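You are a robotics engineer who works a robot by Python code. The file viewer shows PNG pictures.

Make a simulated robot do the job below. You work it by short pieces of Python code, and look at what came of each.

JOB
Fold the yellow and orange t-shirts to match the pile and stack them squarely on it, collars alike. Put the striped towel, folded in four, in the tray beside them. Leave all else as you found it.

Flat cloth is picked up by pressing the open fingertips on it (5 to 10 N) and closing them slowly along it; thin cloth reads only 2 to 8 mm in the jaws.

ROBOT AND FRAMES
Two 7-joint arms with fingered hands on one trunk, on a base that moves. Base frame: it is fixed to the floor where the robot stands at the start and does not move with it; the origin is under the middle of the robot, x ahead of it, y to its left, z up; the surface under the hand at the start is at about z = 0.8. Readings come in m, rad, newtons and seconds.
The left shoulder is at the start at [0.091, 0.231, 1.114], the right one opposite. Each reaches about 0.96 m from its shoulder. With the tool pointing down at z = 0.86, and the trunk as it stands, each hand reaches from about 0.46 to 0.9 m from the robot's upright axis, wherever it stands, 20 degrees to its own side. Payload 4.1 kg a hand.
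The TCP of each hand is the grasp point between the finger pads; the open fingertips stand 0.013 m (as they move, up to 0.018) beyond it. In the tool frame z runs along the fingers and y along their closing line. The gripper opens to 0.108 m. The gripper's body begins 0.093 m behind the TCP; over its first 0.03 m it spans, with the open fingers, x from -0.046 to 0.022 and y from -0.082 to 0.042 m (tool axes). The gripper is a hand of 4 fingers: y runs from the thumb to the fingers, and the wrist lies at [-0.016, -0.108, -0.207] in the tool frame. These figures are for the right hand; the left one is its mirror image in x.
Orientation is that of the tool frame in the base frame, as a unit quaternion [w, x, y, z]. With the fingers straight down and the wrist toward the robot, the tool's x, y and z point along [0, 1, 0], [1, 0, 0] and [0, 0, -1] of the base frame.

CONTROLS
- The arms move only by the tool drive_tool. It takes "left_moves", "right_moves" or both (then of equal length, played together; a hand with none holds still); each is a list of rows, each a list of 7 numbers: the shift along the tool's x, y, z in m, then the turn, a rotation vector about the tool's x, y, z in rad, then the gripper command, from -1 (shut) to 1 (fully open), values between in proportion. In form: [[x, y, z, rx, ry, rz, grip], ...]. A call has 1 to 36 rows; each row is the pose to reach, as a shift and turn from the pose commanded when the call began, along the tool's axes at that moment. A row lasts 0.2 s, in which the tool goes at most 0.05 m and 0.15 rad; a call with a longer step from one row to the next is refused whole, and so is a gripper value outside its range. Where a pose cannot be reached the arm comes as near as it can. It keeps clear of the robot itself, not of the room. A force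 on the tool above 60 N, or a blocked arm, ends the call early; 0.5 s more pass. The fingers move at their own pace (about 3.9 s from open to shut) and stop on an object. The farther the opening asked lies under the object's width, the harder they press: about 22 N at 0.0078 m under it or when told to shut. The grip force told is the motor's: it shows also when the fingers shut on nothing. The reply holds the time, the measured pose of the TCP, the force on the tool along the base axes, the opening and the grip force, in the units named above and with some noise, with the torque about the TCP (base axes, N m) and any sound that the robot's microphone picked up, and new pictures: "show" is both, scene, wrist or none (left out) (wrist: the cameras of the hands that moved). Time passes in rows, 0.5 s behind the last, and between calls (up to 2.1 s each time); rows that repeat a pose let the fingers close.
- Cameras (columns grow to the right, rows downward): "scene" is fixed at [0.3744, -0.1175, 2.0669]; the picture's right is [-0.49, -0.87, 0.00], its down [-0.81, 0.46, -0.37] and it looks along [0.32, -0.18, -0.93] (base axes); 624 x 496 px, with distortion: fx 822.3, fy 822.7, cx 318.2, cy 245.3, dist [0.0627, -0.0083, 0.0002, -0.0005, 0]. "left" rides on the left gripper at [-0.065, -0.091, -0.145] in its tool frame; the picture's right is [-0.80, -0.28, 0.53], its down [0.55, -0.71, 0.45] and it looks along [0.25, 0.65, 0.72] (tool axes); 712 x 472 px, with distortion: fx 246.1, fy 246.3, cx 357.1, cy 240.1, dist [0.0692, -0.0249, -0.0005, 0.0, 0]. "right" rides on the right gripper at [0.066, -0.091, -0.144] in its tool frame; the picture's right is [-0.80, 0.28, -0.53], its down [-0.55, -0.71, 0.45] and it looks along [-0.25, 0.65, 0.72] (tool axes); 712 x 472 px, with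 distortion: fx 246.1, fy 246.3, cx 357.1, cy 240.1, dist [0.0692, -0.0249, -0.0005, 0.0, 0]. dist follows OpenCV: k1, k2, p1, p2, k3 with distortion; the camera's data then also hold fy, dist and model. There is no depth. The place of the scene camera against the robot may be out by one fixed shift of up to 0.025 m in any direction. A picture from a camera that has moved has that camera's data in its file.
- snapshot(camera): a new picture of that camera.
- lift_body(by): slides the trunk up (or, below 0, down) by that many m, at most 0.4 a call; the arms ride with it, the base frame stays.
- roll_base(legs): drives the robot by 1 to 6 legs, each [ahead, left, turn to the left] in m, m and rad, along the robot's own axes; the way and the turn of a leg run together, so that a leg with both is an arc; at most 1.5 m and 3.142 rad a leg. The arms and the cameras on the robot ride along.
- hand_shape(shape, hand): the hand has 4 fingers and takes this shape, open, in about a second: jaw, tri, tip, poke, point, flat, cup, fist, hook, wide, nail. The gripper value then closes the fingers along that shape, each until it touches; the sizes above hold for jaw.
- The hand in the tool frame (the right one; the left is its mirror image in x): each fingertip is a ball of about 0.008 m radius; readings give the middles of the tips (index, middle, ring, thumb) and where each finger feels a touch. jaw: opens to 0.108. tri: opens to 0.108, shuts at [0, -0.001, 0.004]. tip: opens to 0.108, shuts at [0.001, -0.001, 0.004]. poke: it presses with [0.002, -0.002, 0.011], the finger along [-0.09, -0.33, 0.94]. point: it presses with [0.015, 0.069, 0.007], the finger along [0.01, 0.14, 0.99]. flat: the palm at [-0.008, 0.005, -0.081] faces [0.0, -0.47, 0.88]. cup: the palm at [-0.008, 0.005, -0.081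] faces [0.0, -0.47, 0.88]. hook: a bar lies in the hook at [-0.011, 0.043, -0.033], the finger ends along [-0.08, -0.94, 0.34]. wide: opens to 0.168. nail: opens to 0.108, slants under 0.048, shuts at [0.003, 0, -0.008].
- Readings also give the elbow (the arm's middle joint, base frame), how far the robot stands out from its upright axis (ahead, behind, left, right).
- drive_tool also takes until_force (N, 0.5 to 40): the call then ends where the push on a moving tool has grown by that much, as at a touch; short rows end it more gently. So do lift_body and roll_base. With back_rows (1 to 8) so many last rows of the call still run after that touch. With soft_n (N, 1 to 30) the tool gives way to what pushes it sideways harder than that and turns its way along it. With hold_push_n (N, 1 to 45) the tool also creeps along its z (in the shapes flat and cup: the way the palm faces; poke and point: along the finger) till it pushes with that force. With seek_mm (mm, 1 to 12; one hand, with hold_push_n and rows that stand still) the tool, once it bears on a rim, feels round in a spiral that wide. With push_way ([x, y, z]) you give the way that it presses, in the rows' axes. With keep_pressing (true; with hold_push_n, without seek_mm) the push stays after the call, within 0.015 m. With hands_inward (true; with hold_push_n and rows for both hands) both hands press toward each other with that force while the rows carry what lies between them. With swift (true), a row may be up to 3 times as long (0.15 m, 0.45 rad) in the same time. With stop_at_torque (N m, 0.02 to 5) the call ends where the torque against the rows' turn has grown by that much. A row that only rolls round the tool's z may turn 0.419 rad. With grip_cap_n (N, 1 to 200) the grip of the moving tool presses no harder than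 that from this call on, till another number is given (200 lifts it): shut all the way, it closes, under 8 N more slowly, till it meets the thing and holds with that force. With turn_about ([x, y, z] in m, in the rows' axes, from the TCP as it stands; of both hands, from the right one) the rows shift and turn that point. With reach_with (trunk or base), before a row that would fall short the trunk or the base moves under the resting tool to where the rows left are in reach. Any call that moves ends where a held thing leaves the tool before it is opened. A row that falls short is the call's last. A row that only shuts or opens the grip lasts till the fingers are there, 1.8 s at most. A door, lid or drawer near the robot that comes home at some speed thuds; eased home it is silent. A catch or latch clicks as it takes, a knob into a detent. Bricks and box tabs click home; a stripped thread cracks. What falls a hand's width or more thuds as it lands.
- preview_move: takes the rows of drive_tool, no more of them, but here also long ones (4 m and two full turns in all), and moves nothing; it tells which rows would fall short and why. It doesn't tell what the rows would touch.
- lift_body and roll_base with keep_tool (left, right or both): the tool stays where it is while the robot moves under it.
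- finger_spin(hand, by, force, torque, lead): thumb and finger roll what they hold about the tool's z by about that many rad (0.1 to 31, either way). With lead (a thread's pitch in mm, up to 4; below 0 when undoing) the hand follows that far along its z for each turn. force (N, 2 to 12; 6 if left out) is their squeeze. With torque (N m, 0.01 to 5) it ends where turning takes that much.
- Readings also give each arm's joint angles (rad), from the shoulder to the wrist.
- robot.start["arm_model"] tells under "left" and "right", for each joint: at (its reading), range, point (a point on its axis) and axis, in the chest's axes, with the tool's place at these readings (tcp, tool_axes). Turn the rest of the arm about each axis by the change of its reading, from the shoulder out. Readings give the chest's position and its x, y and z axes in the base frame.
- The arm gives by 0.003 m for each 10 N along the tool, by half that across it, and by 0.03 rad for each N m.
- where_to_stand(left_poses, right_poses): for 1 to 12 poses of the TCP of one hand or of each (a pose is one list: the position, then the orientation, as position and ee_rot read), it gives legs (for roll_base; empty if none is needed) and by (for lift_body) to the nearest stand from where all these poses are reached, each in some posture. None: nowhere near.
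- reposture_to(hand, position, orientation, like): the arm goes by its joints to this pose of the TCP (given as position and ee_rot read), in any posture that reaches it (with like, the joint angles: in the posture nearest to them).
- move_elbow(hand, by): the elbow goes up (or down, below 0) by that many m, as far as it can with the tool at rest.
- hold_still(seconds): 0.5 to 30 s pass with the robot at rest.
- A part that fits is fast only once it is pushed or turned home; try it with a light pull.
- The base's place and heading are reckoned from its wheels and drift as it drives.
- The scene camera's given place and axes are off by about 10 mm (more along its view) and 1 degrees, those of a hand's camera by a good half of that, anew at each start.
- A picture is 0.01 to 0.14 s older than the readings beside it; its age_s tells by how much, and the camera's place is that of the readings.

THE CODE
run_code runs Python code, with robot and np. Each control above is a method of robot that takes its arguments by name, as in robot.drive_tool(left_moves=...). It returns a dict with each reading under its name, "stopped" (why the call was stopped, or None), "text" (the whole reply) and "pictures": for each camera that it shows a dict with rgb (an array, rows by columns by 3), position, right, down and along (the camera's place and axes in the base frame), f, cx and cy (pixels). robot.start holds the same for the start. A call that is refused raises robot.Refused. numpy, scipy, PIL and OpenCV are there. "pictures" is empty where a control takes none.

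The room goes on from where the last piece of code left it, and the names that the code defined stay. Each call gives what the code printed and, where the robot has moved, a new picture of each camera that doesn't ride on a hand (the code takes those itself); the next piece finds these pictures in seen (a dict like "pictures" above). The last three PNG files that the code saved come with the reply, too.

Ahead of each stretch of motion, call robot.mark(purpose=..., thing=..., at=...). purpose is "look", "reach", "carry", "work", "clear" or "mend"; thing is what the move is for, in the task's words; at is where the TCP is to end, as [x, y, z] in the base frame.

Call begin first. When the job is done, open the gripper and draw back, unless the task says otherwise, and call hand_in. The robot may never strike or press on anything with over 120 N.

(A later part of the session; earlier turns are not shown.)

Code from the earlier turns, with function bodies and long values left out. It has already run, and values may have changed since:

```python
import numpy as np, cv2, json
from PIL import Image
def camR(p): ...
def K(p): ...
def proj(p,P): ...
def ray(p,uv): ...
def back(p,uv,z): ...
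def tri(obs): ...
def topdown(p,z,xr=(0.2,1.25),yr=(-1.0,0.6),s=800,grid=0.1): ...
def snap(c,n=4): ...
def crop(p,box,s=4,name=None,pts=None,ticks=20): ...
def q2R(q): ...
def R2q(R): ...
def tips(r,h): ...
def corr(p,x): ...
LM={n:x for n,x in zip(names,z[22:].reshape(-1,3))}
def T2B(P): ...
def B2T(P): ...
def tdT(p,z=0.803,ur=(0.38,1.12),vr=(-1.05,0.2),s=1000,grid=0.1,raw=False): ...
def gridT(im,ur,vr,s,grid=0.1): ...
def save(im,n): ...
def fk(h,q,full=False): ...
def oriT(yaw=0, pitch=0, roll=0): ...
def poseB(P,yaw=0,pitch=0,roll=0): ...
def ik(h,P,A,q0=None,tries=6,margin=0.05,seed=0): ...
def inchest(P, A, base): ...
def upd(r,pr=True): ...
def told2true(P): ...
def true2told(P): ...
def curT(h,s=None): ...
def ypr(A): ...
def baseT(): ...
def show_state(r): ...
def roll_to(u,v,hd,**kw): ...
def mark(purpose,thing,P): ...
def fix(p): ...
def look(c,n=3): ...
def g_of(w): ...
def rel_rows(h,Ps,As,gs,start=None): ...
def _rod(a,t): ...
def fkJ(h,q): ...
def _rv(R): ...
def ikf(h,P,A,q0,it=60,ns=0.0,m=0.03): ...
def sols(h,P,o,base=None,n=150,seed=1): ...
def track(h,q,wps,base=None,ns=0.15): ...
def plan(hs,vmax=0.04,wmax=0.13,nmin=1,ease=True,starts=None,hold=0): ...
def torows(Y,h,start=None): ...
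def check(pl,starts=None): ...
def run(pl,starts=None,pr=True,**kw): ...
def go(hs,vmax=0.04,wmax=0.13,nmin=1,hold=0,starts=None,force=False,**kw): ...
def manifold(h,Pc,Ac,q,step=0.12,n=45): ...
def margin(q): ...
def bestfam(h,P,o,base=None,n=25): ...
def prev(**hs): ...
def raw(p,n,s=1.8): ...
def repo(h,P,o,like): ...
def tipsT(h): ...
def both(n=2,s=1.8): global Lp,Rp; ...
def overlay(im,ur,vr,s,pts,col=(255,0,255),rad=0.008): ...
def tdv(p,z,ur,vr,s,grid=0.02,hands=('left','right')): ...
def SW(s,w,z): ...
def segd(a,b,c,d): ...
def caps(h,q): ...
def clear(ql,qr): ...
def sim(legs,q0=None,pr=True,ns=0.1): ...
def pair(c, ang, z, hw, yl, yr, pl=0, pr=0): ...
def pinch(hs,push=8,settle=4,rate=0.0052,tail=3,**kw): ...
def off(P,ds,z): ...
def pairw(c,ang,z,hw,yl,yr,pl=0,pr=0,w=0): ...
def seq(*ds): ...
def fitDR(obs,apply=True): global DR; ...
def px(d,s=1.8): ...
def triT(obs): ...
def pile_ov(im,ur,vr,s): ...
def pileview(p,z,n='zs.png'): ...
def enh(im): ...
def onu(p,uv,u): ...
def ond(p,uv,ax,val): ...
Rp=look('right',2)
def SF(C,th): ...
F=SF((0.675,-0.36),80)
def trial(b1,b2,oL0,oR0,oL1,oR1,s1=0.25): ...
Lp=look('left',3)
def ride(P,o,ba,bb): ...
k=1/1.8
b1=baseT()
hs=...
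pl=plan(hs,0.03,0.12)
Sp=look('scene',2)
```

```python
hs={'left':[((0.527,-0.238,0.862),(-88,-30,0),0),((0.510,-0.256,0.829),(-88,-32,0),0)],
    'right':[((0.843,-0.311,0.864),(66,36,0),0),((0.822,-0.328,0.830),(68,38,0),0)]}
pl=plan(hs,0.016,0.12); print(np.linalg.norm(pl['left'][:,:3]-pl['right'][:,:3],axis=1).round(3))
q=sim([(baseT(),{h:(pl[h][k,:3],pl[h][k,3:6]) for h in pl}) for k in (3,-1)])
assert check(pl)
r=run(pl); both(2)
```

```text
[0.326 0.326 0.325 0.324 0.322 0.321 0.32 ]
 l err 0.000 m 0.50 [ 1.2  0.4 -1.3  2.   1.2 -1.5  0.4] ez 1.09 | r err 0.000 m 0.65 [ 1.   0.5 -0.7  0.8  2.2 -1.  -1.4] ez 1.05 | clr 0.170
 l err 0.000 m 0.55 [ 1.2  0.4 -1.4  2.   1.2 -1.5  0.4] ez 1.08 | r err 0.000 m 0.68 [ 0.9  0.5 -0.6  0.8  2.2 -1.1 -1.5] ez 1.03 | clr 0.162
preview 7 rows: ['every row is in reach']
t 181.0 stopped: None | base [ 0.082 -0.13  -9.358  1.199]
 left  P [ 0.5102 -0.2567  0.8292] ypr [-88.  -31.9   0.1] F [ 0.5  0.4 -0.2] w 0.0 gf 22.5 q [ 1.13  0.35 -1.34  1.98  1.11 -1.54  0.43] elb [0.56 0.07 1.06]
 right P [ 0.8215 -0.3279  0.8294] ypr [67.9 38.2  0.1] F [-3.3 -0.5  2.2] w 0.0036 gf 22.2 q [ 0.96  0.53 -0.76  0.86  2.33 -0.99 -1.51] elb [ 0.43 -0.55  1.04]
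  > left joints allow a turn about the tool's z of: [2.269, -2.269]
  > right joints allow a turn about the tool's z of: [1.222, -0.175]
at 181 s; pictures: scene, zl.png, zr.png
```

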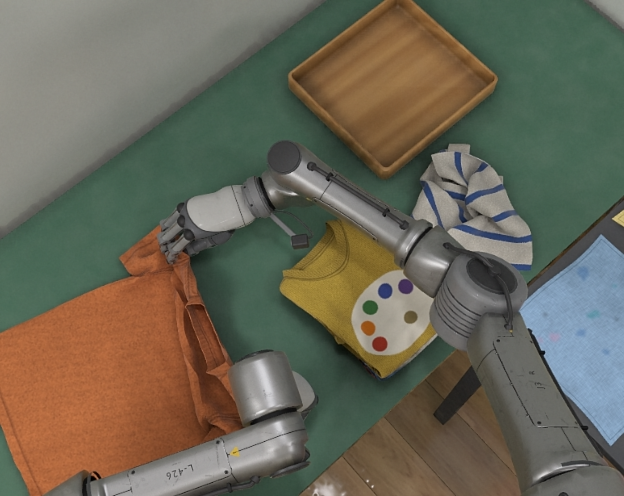

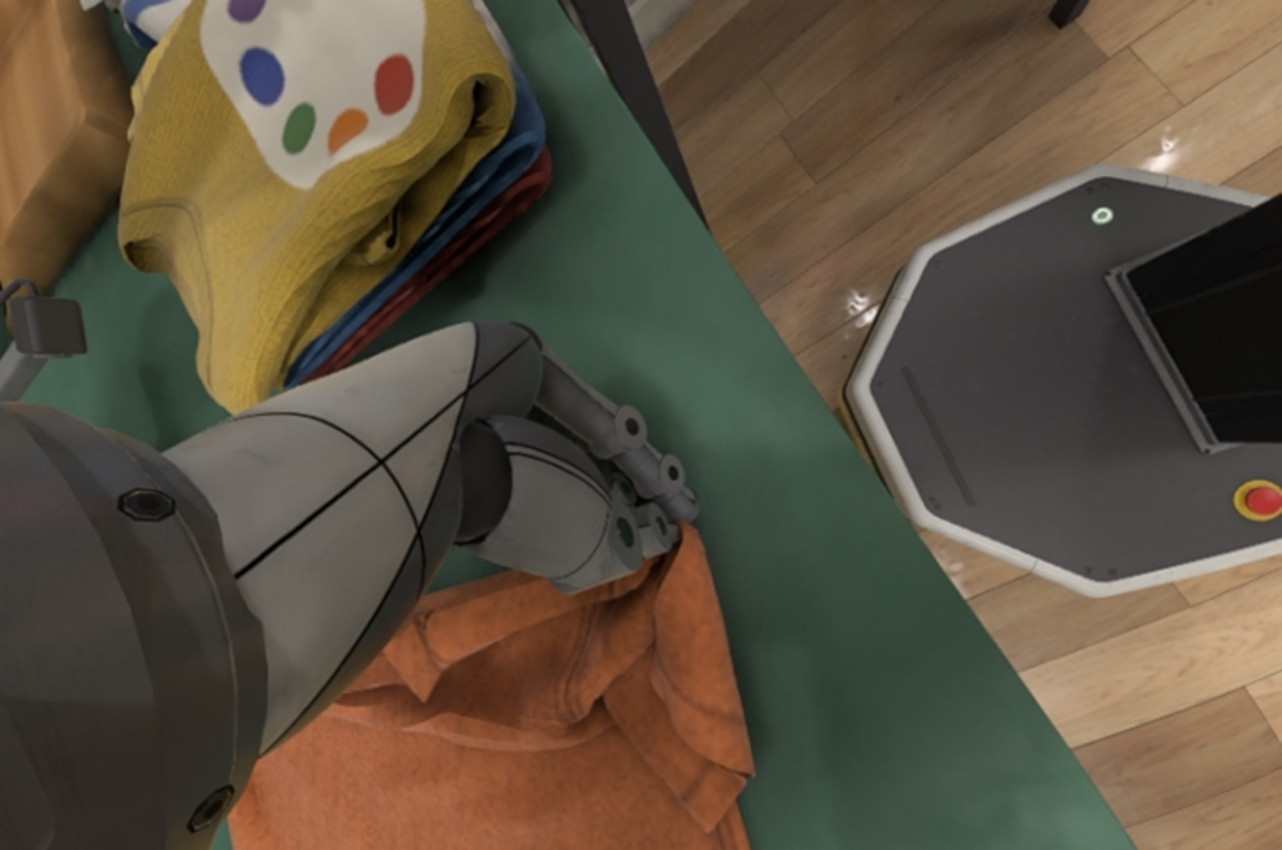

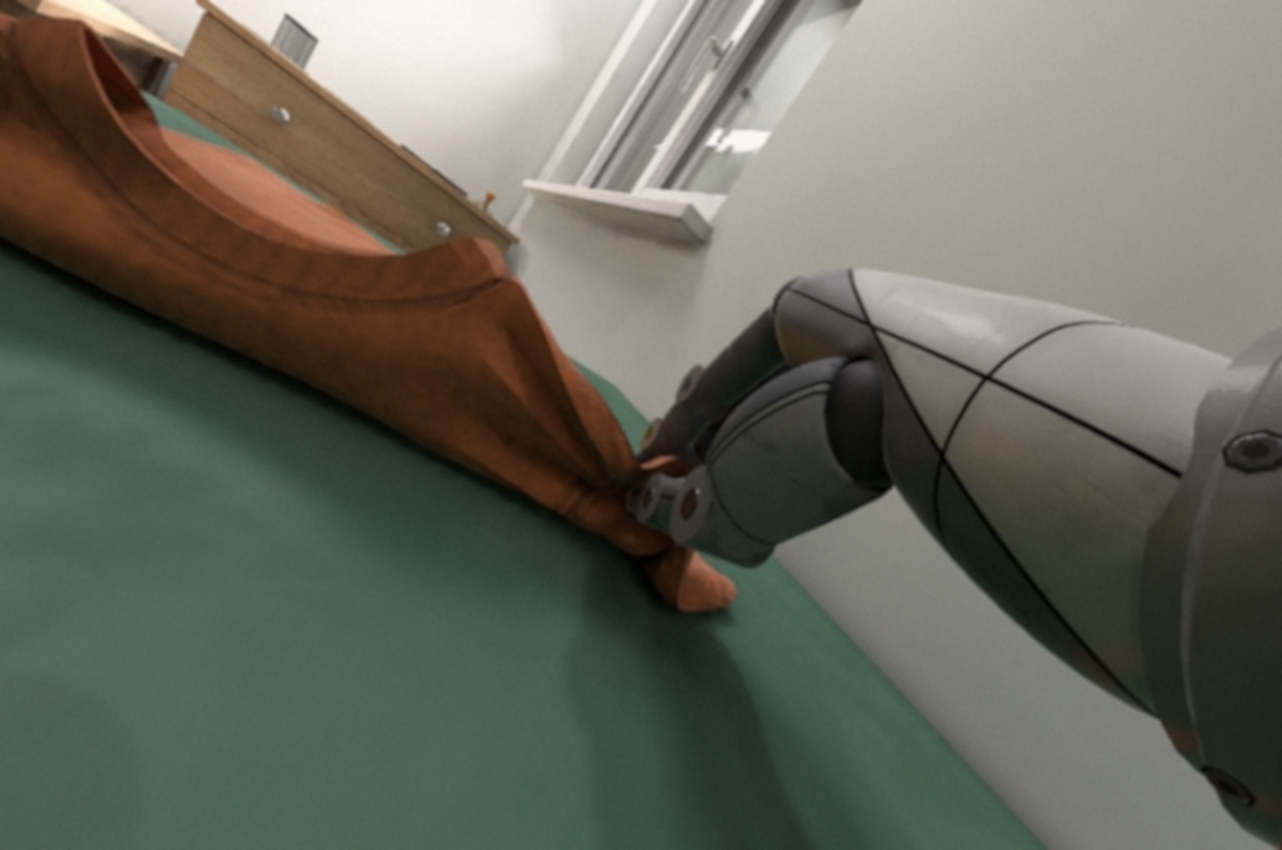

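```python
hs={'left':[((0.512,-0.293,0.828),(-98,-38,0),0)],
    'right':[((0.815,-0.362,0.829),(74,36,0),0)]}
pl=plan(hs,0.012,0.06); print(np.linalg.norm(pl['left'][:,:3]-pl['right'][:,:3],axis=1).round(3))
q=sim([(baseT(),{h:(pl[h][k,:3],pl[h][k,3:6]) for h in pl}) for k in (-1,)])
for h,sx in (('left',-1),('right',1)):
    A=oriT(*pl[h][-1,3:6]); P=pl[h][-1,:3]
    print(h,'cam',(P+A@[sx*0.066,-0.091,-0.144]).round(3),'wrist',(P+A@[-sx*0.016,-0.108,-0.207]).round(3),'knuckle',(P+A@[-sx*0.03,0.05,-0.06]).round(3))
assert check(pl)
r=run(pl); both(2)
```

```text
[0.318 0.315 0.312 0.311]
 l err 0.000 m 0.50 [ 1.3  0.2 -1.4  1.8  1.2 -1.5  0.3] ez 1.09 | r err 0.000 m 0.32 [ 1.1  0.4 -0.3  0.4  1.9 -1.4 -1.7] ez 1.07 | clr 0.056
left cam [ 0.444 -0.301  0.997] wrist [ 0.522 -0.337  1.058] knuckle [ 0.531 -0.373  0.844]
right cam [ 0.708 -0.496  0.892] wrist [ 0.773 -0.567  0.933] knuckle [ 0.845 -0.365  0.907]
preview 4 rows: ['every row is in reach']
t 183.9 stopped: None | base [ 0.082 -0.13  -9.358  1.198]
 left  P [ 0.5123 -0.2933  0.8282] ypr [-97.7 -38.1   0.2] F [0.4 0.  0.5] w 0.0 gf 22.2 q [ 1.22  0.21 -1.38  1.81  1.19 -1.58  0.27] elb [0.56 0.01 1.07]
 right P [ 0.8148 -0.3623  0.8291] ypr [73.8 36.   0.2] F [-1.  -0.3  2.2] w 0.0036 gf 22.1 q [ 1.05  0.49 -0.76  0.6   2.34 -1.24 -1.63] elb [ 0.45 -0.53  1.06]
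  > left joints allow a turn about the tool's z of: [1.571, -1.92]
  > right joints allow a turn about the tool's z of: [1.745, 0.0]
at 184 s; pictures: scene, zl.png, zr.png
```

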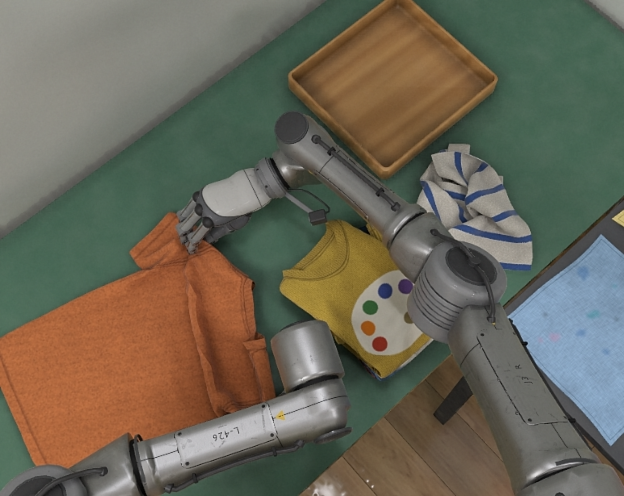

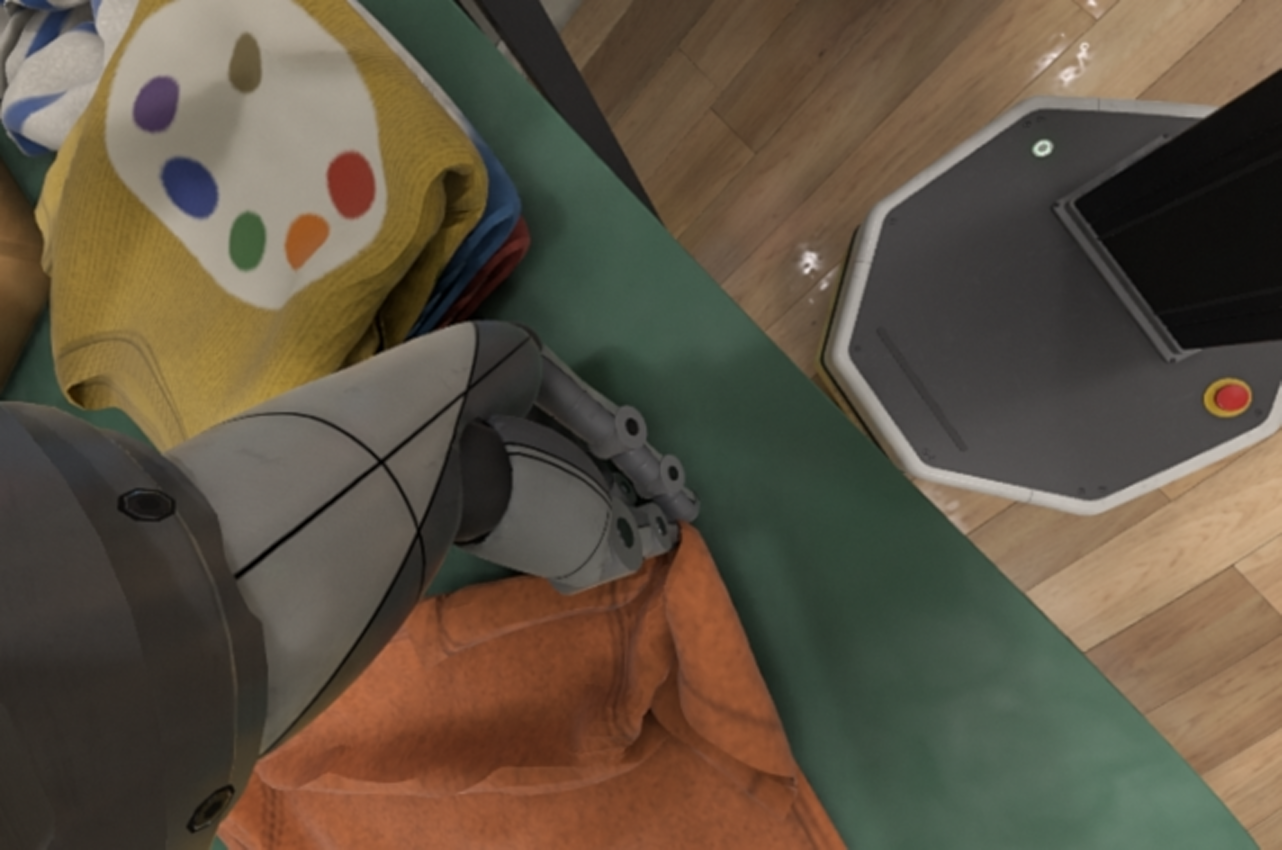

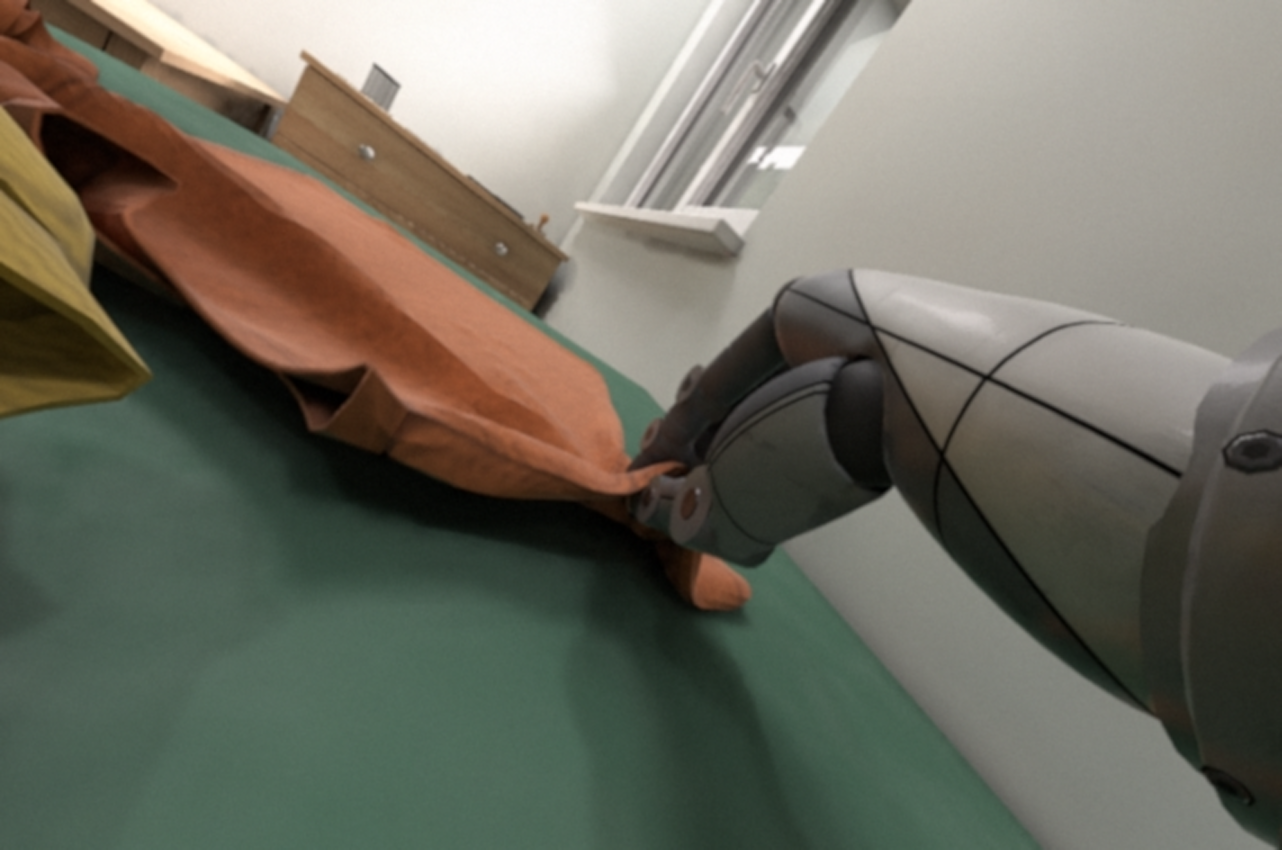

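```python
hs={'left':[((0.510,-0.312,0.826),(-96,-36,0),0)],
    'right':[((0.817,-0.382,0.827),(70,33,0),0)]}
pl=plan(hs,0.008,0.06); assert check(pl); r=run(pl)
Sp=look('scene',2); Lp=look('left',2); raw(Lp,'zl.png',1.8)
Image.fromarray(tdT(Sp,0.803,(0.40,1.05),(-0.5,0.2),1200,0.05)).save('c1.png')
```

```text
preview 3 rows: ['every row is in reach']
t 186.2 stopped: None | base [ 0.082 -0.13  -9.358  1.198]
 left  P [ 0.5095 -0.3119  0.8256] ypr [-96.5 -35.8  -0.6] F [-0.3  0.2  0.8] w 0.0 gf 22.2 q [ 1.21  0.18 -1.37  1.77  1.18 -1.56  0.28] elb [ 0.55 -0.    1.07]
 right P [ 0.8168 -0.3821  0.8269] ypr [70.5 33.  -0.1] F [-1.1 -1.5  0.6] w 0.0036 gf 22.1 q [ 1.02  0.56 -0.81  0.74  2.32 -1.13 -1.55] elb [ 0.44 -0.55  1.06]
  > left joints allow a turn about the tool's z of: [1.571, -1.745]
  > right joints allow a turn about the tool's z of: [1.396, 0.0]
at 186 s; pictures: scene, zl.png, c1.png
```

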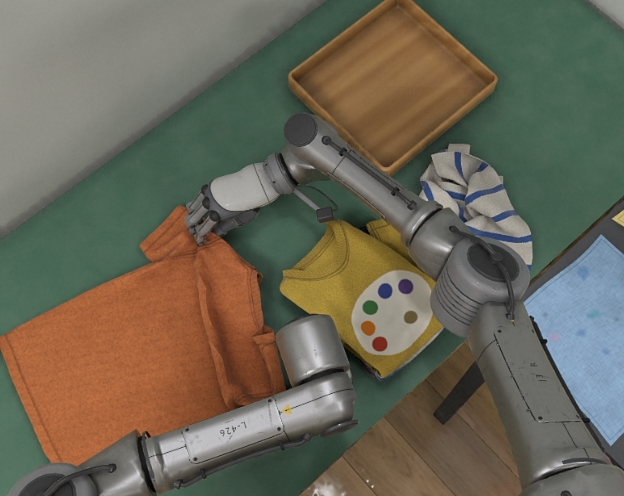

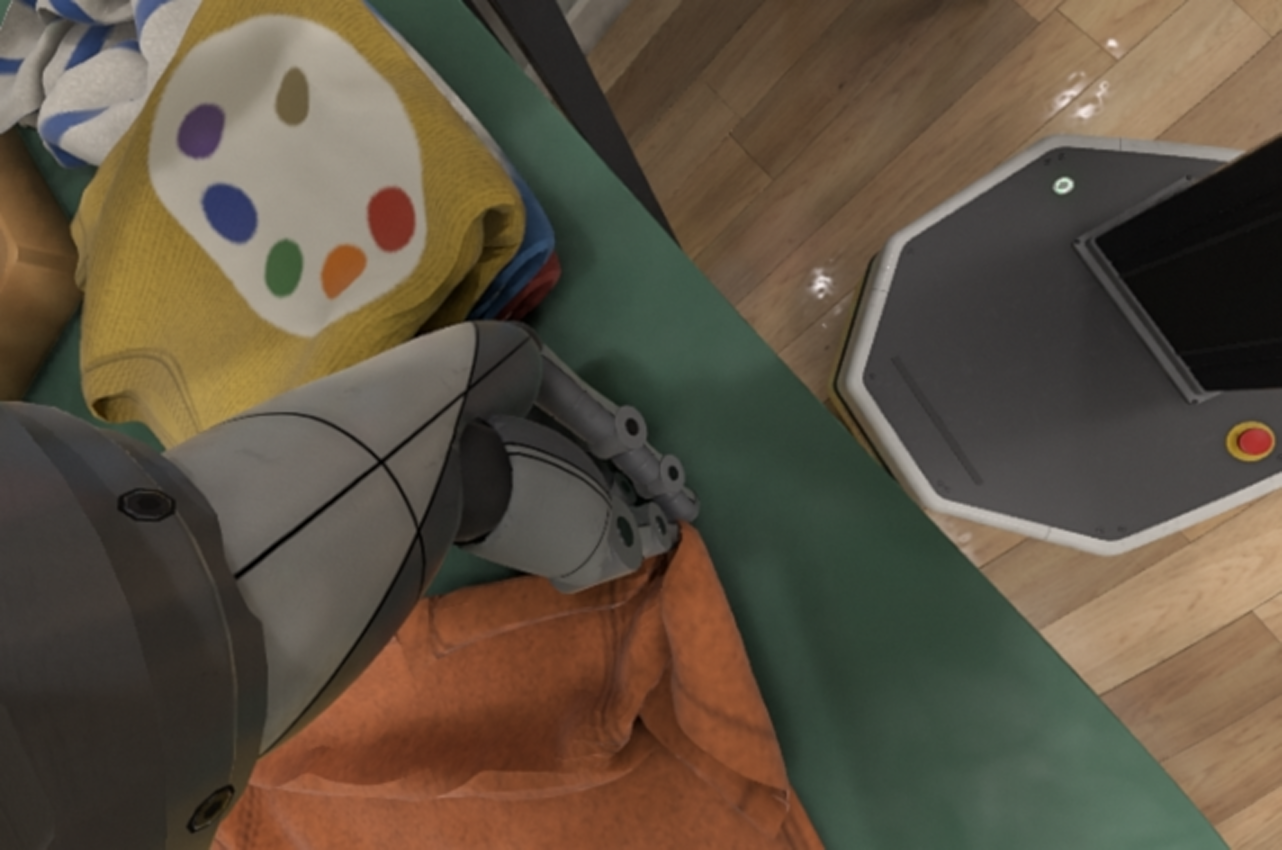

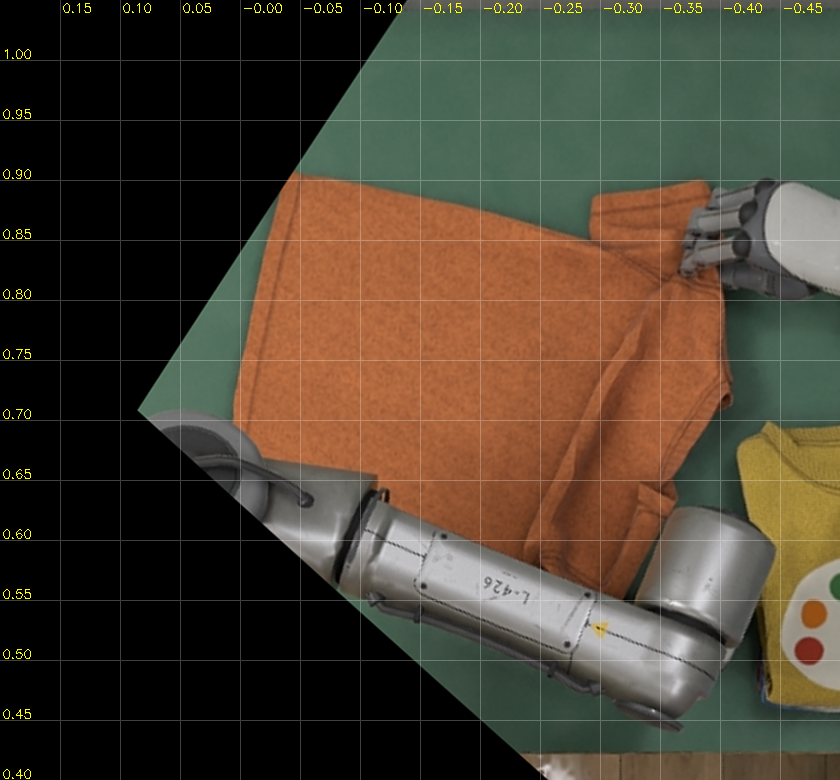

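```python
hs={'left':[((0.510,-0.313,0.828),(-96,-35,0),0.016),((0.510,-0.320,0.848),(-94,-28,0),0.026),((0.52,-0.29,0.91),(-75,-12,0),0.034),((0.56,-0.17,0.97),(-35,0,0),0.05)],
    'right':[((0.817,-0.383,0.829),(70,33,0),0.016),((0.815,-0.392,0.850),(68,30,0),0.026),((0.79,-0.395,0.91),(52,20,0),0.034),((0.72,-0.39,0.97),(15,8,0),0.05)]}
pl=plan(hs,0.035,0.13)
q=sim([(baseT(),{h:(pl[h][k,:3],pl[h][k,3:6]) for h in pl}) for k in (5,9,13,-1)])
assert check(pl)
mark('clear','orange t-shirt',(0.72,-0.39,0.97))
r=run(pl); both(3); Sp=look('scene',2)
Image.fromarray(tdT(Sp,0.803,(0.40,1.05),(-0.5,0.2),1200,0.05)).save('c1.png')
```

```text
l err 0.000 m 0.59 [ 1.2  0.3 -1.3  1.9  1.2 -1.4  0.3] ez 1.08 | r err 0.000 m 0.62 [ 1.   0.7 -0.8  0.9  2.2 -1.  -1.4] ez 1.08 | clr 0.167
 l err 0.000 m 0.30 [ 1.2  0.5 -1.3  2.2  0.9 -1.4  0.8] ez 1.09 | r err 0.000 m 0.86 [ 1.2  1.  -1.3  1.6  1.7 -0.4 -0.2] ez 1.18 | clr 0.122
 l err 0.000 m 0.08 [ 1.1  0.7 -1.2  2.4  0.7 -1.5  1.2] ez 1.10 | r err 0.000 m 0.57 [ 1.2  1.1 -1.3  1.9  0.8 -0.7  0.8] ez 1.18 | clr 0.124
 l err 0.000 m 0.03 [ 0.9  0.7 -1.   2.5  0.6 -1.7  1.2] ez 1.03 | r err 0.000 m 0.47 [ 1.1  1.1 -1.3  2.   0.7 -0.9  1.1] ez 1.18 | clr 0.138
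preview 16 rows: ['right hand would fall short: row 15, 16 (row 15: joint 3, 5 at its end (1 is at the shoulder); short by 0.007 m and 0.052 rad; another posture of the arm reaches the last pose; with reach_with the robot looks for a place from which the rows are in reach)']
Traceback (most recent call last):
  File "code84", line 5, in <module>
    assert check(pl)
           ~~~~~^^^^
AssertionError
at 186 s; pictures: scene
```

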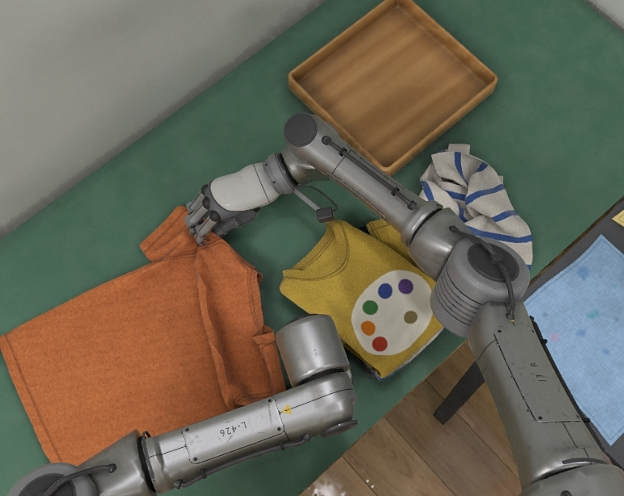

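```python
hs={'left':[((0.510,-0.313,0.828),(-96,-35,0),0.016),((0.510,-0.320,0.848),(-94,-28,0),0.026),((0.53,-0.29,0.91),(-78,-12,0),0.034),((0.62,-0.16,0.96),(-45,0,0),0.055)],
    'right':[((0.817,-0.383,0.829),(70,33,0),0.016),((0.815,-0.392,0.850),(68,26,0),0.026),((0.785,-0.395,0.90),(55,6,0),0.034),((0.715,-0.385,0.94),(15,-3,0),0.055)]}
pl=plan(hs,0.035,0.13)
q=sim([(baseT(),{h:(pl[h][k,:3],pl[h][k,3:6]) for h in pl}) for k in (5,9,13,-1)])
assert check(pl)
mark('clear','orange t-shirt',(0.715,-0.385,0.94))
r=run(pl); both(3); Sp=look('scene',2)
Image.fromarray(tdT(Sp,0.803,(0.40,1.05),(-0.5,0.2),1200,0.05)).save('c1.png')
```

```text
l err 0.000 m 0.58 [ 1.2  0.3 -1.3  1.9  1.2 -1.4  0.3] ez 1.08 | r err 0.000 m 0.72 [ 1.   0.7 -0.9  1.   2.1 -1.  -1.3] ez 1.08 | clr 0.165
 l err 0.000 m 0.34 [ 1.2  0.5 -1.2  2.2  1.  -1.3  0.7] ez 1.10 | r err 0.000 m 0.95 [ 1.2  0.9 -1.3  1.6  1.6 -0.7 -0.2] ez 1.17 | clr 0.116
 l err 0.000 m 0.20 [ 1.1  0.8 -1.2  2.3  0.8 -1.3  0.9] ez 1.10 | r err 0.000 m 0.66 [ 1.2  1.  -1.4  1.9  1.1 -0.9  0.6] ez 1.19 | clr 0.113
 l err 0.000 m 0.18 [ 1.   0.9 -1.1  2.3  0.8 -1.3  1. ] ez 1.11 | r err 0.000 m 0.56 [ 1.2  1.  -1.3  2.   1.  -1.   1. ] ez 1.19 | clr 0.133
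preview 16 rows: ['every row is in reach']
t 189.9 stopped: None | base [ 0.082 -0.13  -9.358  1.198]
 left  P [ 0.6195 -0.1585  0.9608] ypr [-45.1   0.3  -0. ] F [-0.8  0.7 -1. ] w 0.0545 gf 0.1 q [ 0.89  0.78 -0.94  2.36  0.74 -1.47  0.92] elb [0.52 0.25 1.05]
 right P [ 0.7148 -0.3824  0.9417] ypr [14.7 -2.7 -0.2] F [ 0.9 -1.   0.9] w 0.0528 gf 0.0 q [ 1.47  1.05 -1.68  2.    0.93 -0.81  1.15] elb [ 0.39 -0.65  1.26]
  > left joints allow a turn about the tool's z of: [4.014, -1.745]
  > right joints allow a turn about the tool's z of: [2.269, -0.524]
at 190 s; pictures: scene, zl.png, zr.png, c1.png
```

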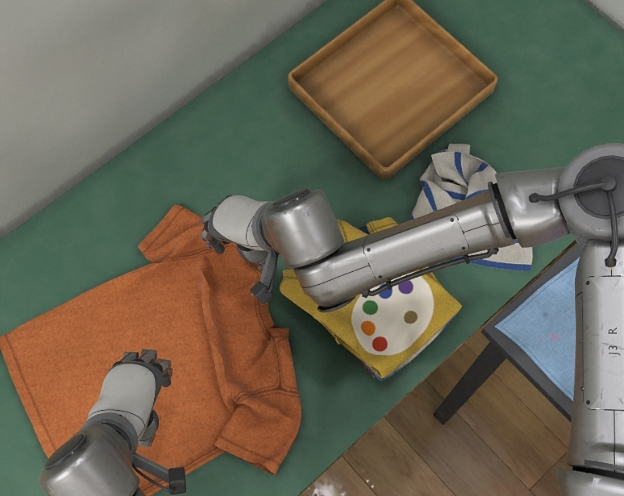

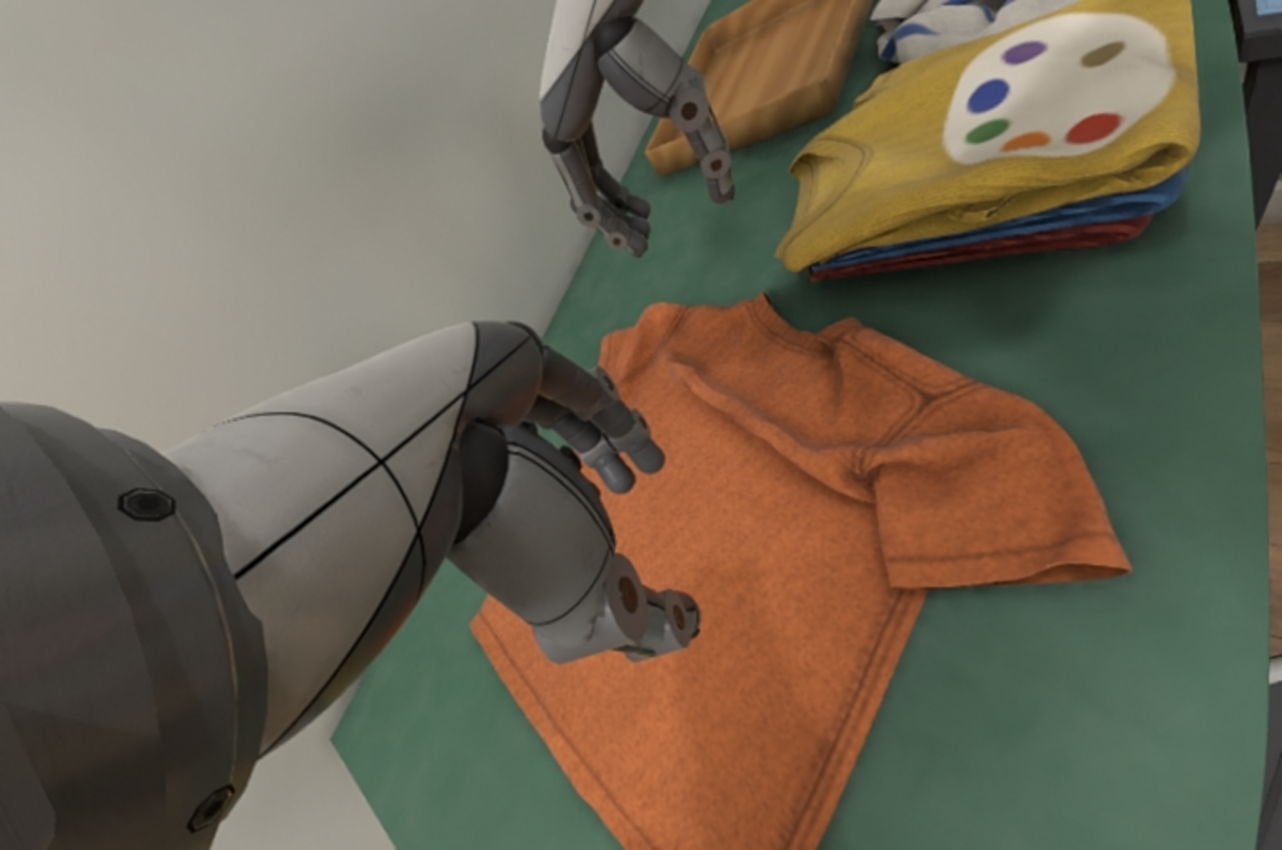

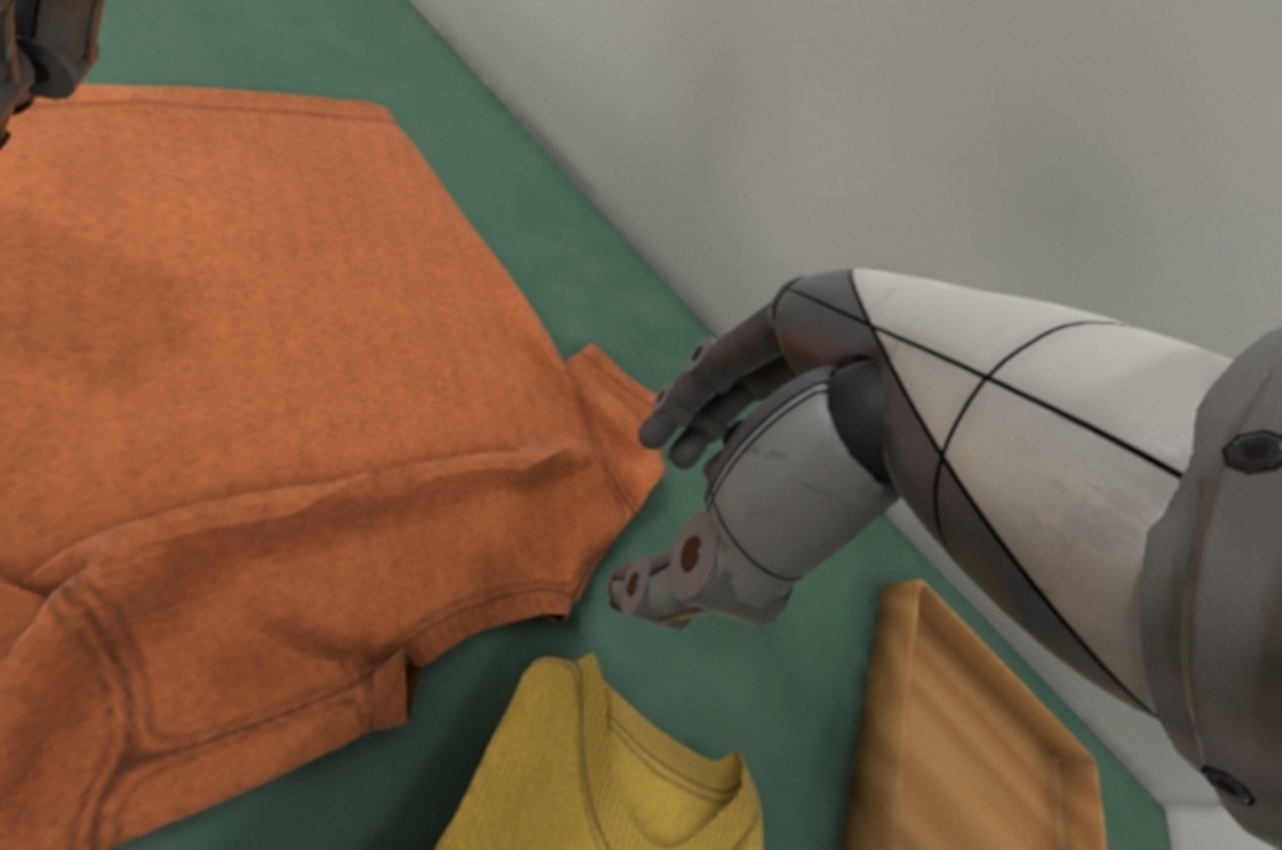

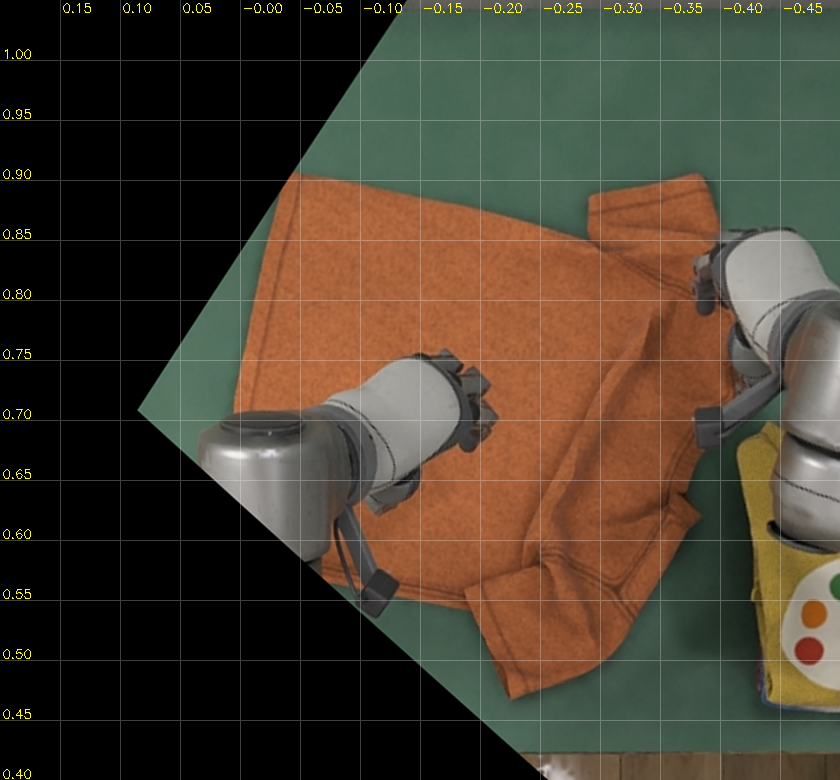

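```python
Image.fromarray(np.hstack([tdT(Lp,0.803,(0.40,1.0),(-0.5,0.15),1000,0.05),tdT(Rp,0.803,(0.40,1.0),(-0.5,0.15),1000,0.05)])).save('c2.png')
hs={'left':[((0.70,-0.085,0.89),(-25,0,0),0.06),((0.728,-0.06,0.826),(-14,0,0),0.06)],
    'right':[((0.695,-0.355,0.885),(-4,-1,0),0.058),((0.684,-0.347,0.826),(-14,0,0),0.06)]}
pl=plan(hs,0.03,0.12)
q=sim([(baseT(),{h:(pl[h][k,:3],pl[h][k,3:6]) for h in pl}) for k in (4,-1)])
assert check(pl)
mark('work','orange t-shirt',(0.74,-0.005,0.814))
r=run(pl); both(2); Sp=look('scene',2)
```

```text
l err 0.000 m 0.38 [ 0.8  0.9 -1.   2.1  0.6 -1.3  1.1] ez 1.03 | r err 0.000 m 0.50 [ 1.3  0.9 -1.6  2.   0.6 -1.1  1.6] ez 1.18 | clr 0.136
 l err 0.000 m 0.53 [ 0.7  0.8 -1.   2.   0.4 -1.3  1.2] ez 1.01 | r err 0.000 m 0.55 [ 1.2  0.8 -1.6  2.   0.5 -1.3  1.8] ez 1.13 | clr 0.119
preview 8 rows: ['every row is in reach']
t 192.6 stopped: None | base [ 0.082 -0.13  -9.358  1.2  ]
 left  P [ 0.7276 -0.0592  0.8255] ypr [-13.6  -0.2   0.1] F [0.3 0.6 0.3] w 0.0597 gf 0.0 q [ 0.64  0.78 -0.94  2.01  0.39 -1.36  1.12] elb [0.46 0.28 0.99]
 right P [ 0.6835 -0.3485  0.8243] ypr [-14.1  -0.5  -0.2] F [-0.1 -0.9  2.1] w 0.0591 gf 0.1 q [ 1.22  0.83 -1.68  1.99  0.51 -1.23  1.84] elb [ 0.42 -0.62  1.15]
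  > left joints allow a turn about the tool's z of: [4.014, -0.873]
  > right joints allow a turn about the tool's z of: [1.571, -6.283]
at 193 s; pictures: scene, c2.png, zl.png, zr.png
```

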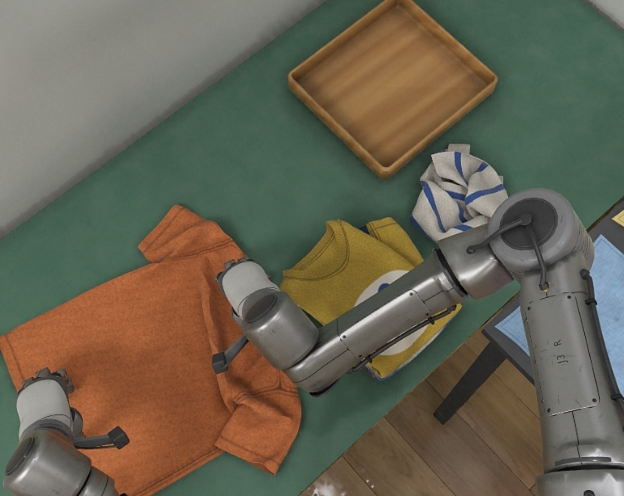

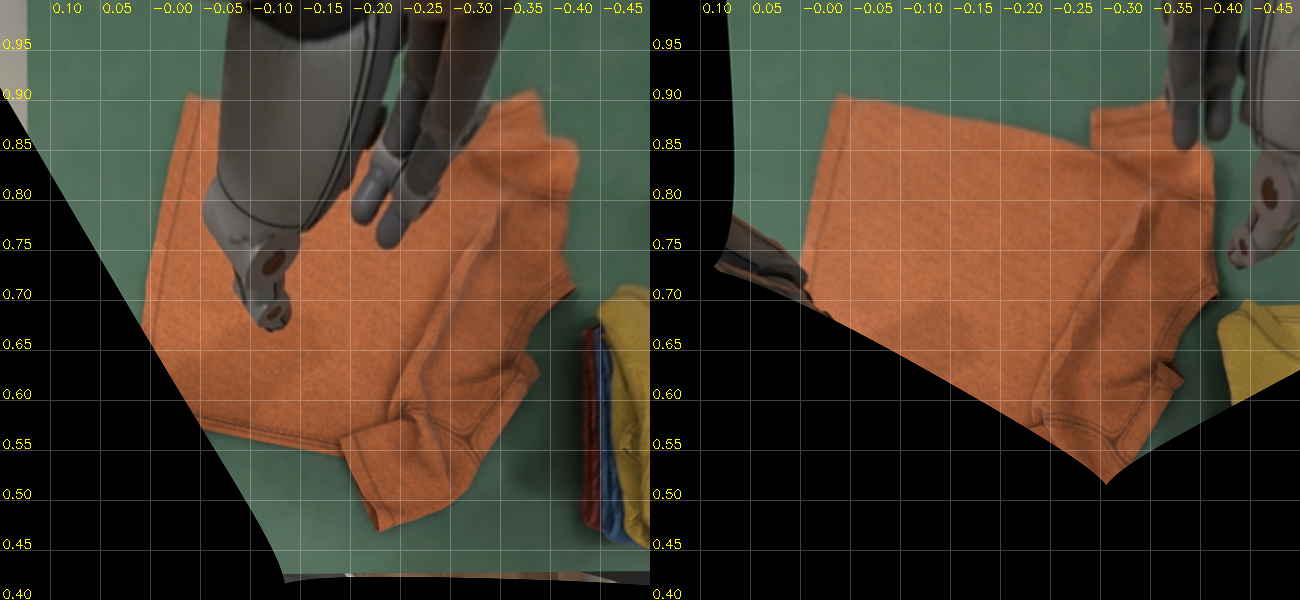

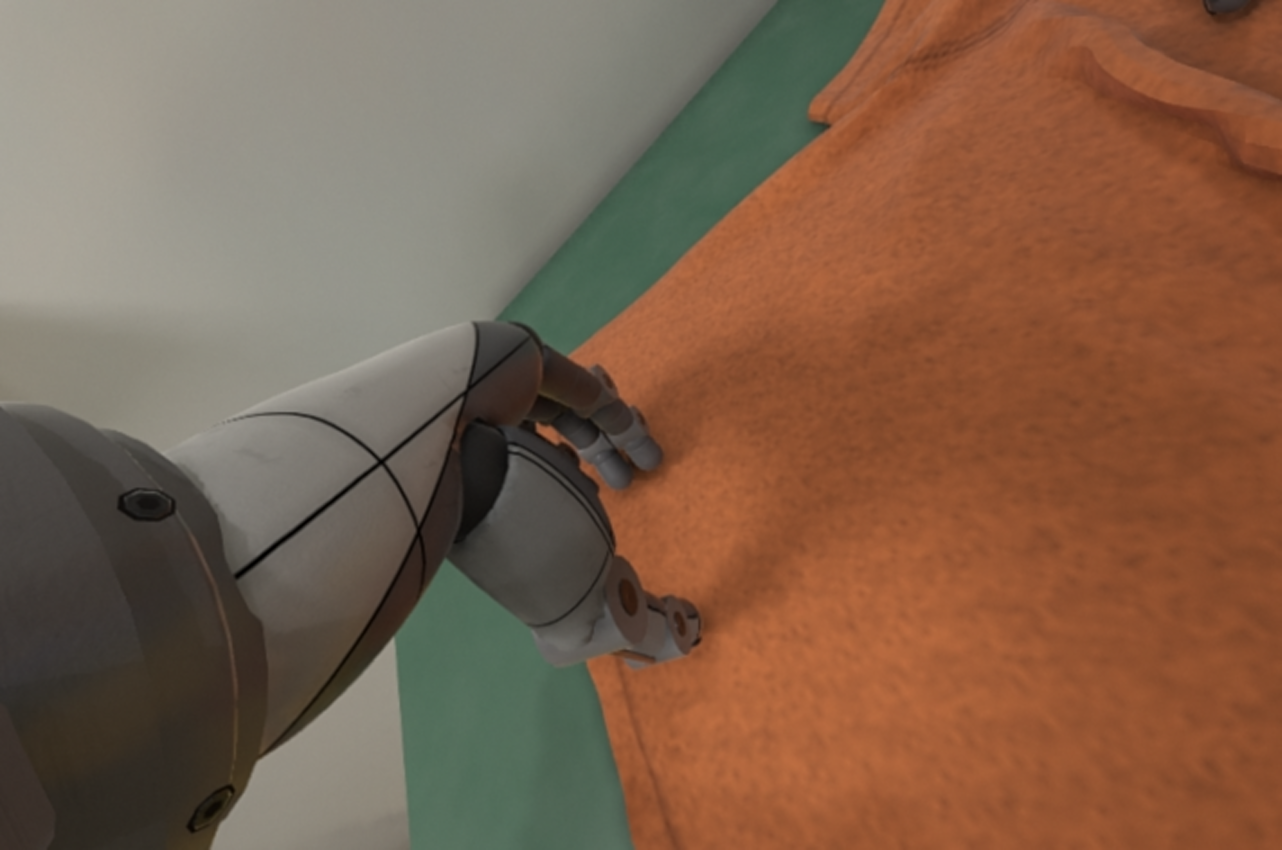

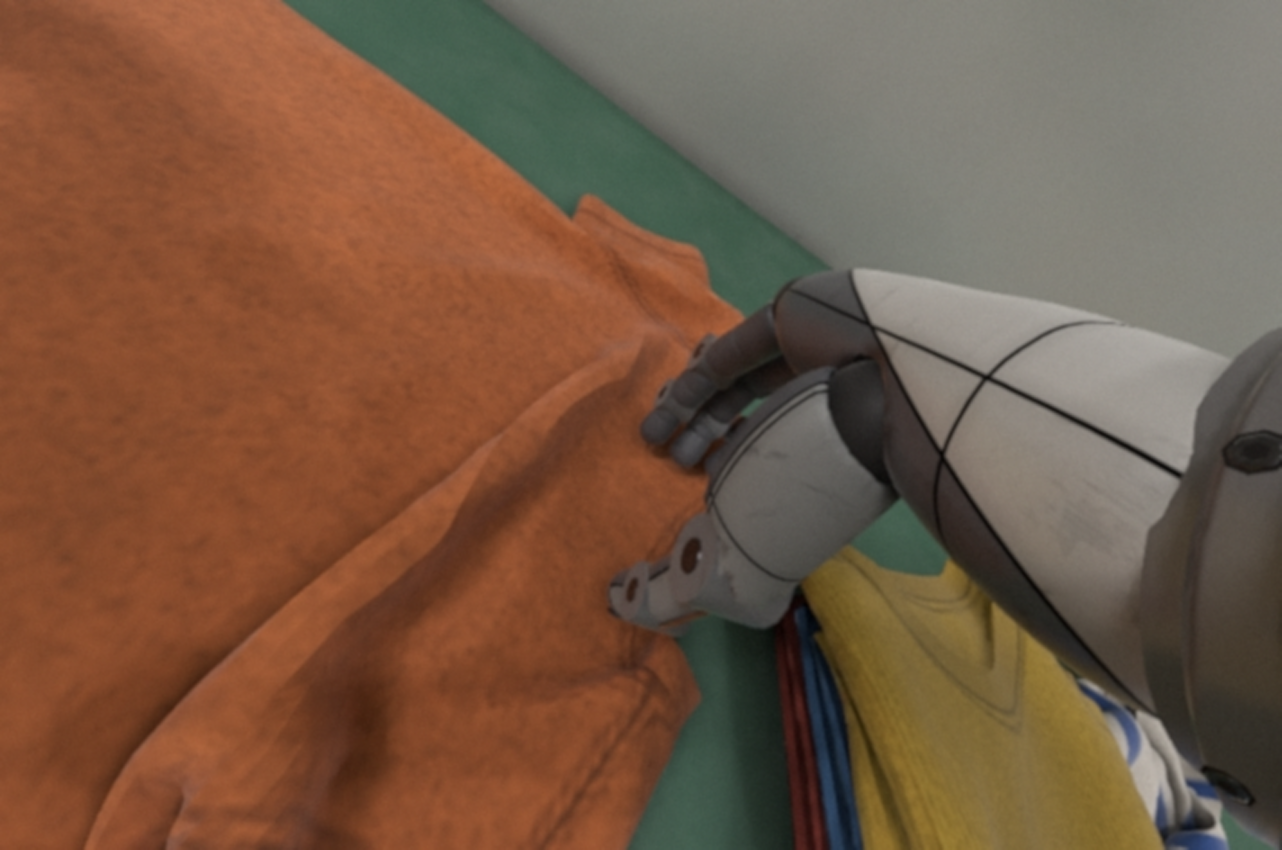

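```python
def rows_from(h,Ps,os_,ws): return rel_rows(h,[np.array(p,float) for p in Ps],[oriT(*o) for o in os_],[g_of(w) for w in ws])
PL=np.array([0.728,-0.06,0.826]); PR=np.array([0.684,-0.347,0.826])
L=[];R=[];oL=[];oR=[]
for z in (0.820,0.8145,0.8145,0.8145,0.8145):
    L.append([PL[0],PL[1],z]);R.append([PR[0],PR[1],z]);oL.append((-14,0,0));oR.append((-14,0,0))
n=7
for i in range(1,n+1):
    t=i/n; t=t-0.3*np.sin(2*np.pi*t)/(2*np.pi)
    L.append([PL[0]+0.013*t,PL[1]+0.054*t,0.8145]);R.append([PR[0],PR[1],0.8145]);oL.append((-14-1*t,0,0));oR.append((-14+8*t,0,0))
L+=L[-1:];R+=R[-1:];oL+=oL[-1:];oR+=oR[-1:]
r=upd(robot.drive_tool(left_moves=rows_from('left',L,oL,[0.06]*len(L)),right_moves=rows_from('right',R,oR,[0.06]*len(R)),hold_push_n=6))
both(2); Sp=look('scene',2)
Image.fromarray(tdT(Sp,0.803,(0.40,1.05),(-0.5,0.2),1200,0.05)).save('c1.png')
```

```text
t 195.7 stopped: None | base [ 0.082 -0.13  -9.358  1.2  ]
 left  P [ 0.7408 -0.0076  0.8147] ypr [-15.2   0.5   0. ] F [-0.1 -3.   4.4] w 0.0601 gf 0.0 q [ 0.57  0.87 -0.9   1.99  0.43 -1.22  1.04] elb [0.44 0.32 1.  ]
 right P [ 0.6846 -0.3457  0.8139] ypr [-5.8  0.5  0.1] F [-0.7  1.6  7.3] w 0.0611 gf 0.1 q [ 1.19  0.85 -1.7   1.97  0.44 -1.1   1.74] elb [ 0.41 -0.63  1.14]
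  > left joints allow a turn about the tool's z of: [3.84, -1.047]
  > right joints allow a turn about the tool's z of: [1.745, -6.283]
at 196 s; pictures: scene, zl.png, zr.png, c1.png
```

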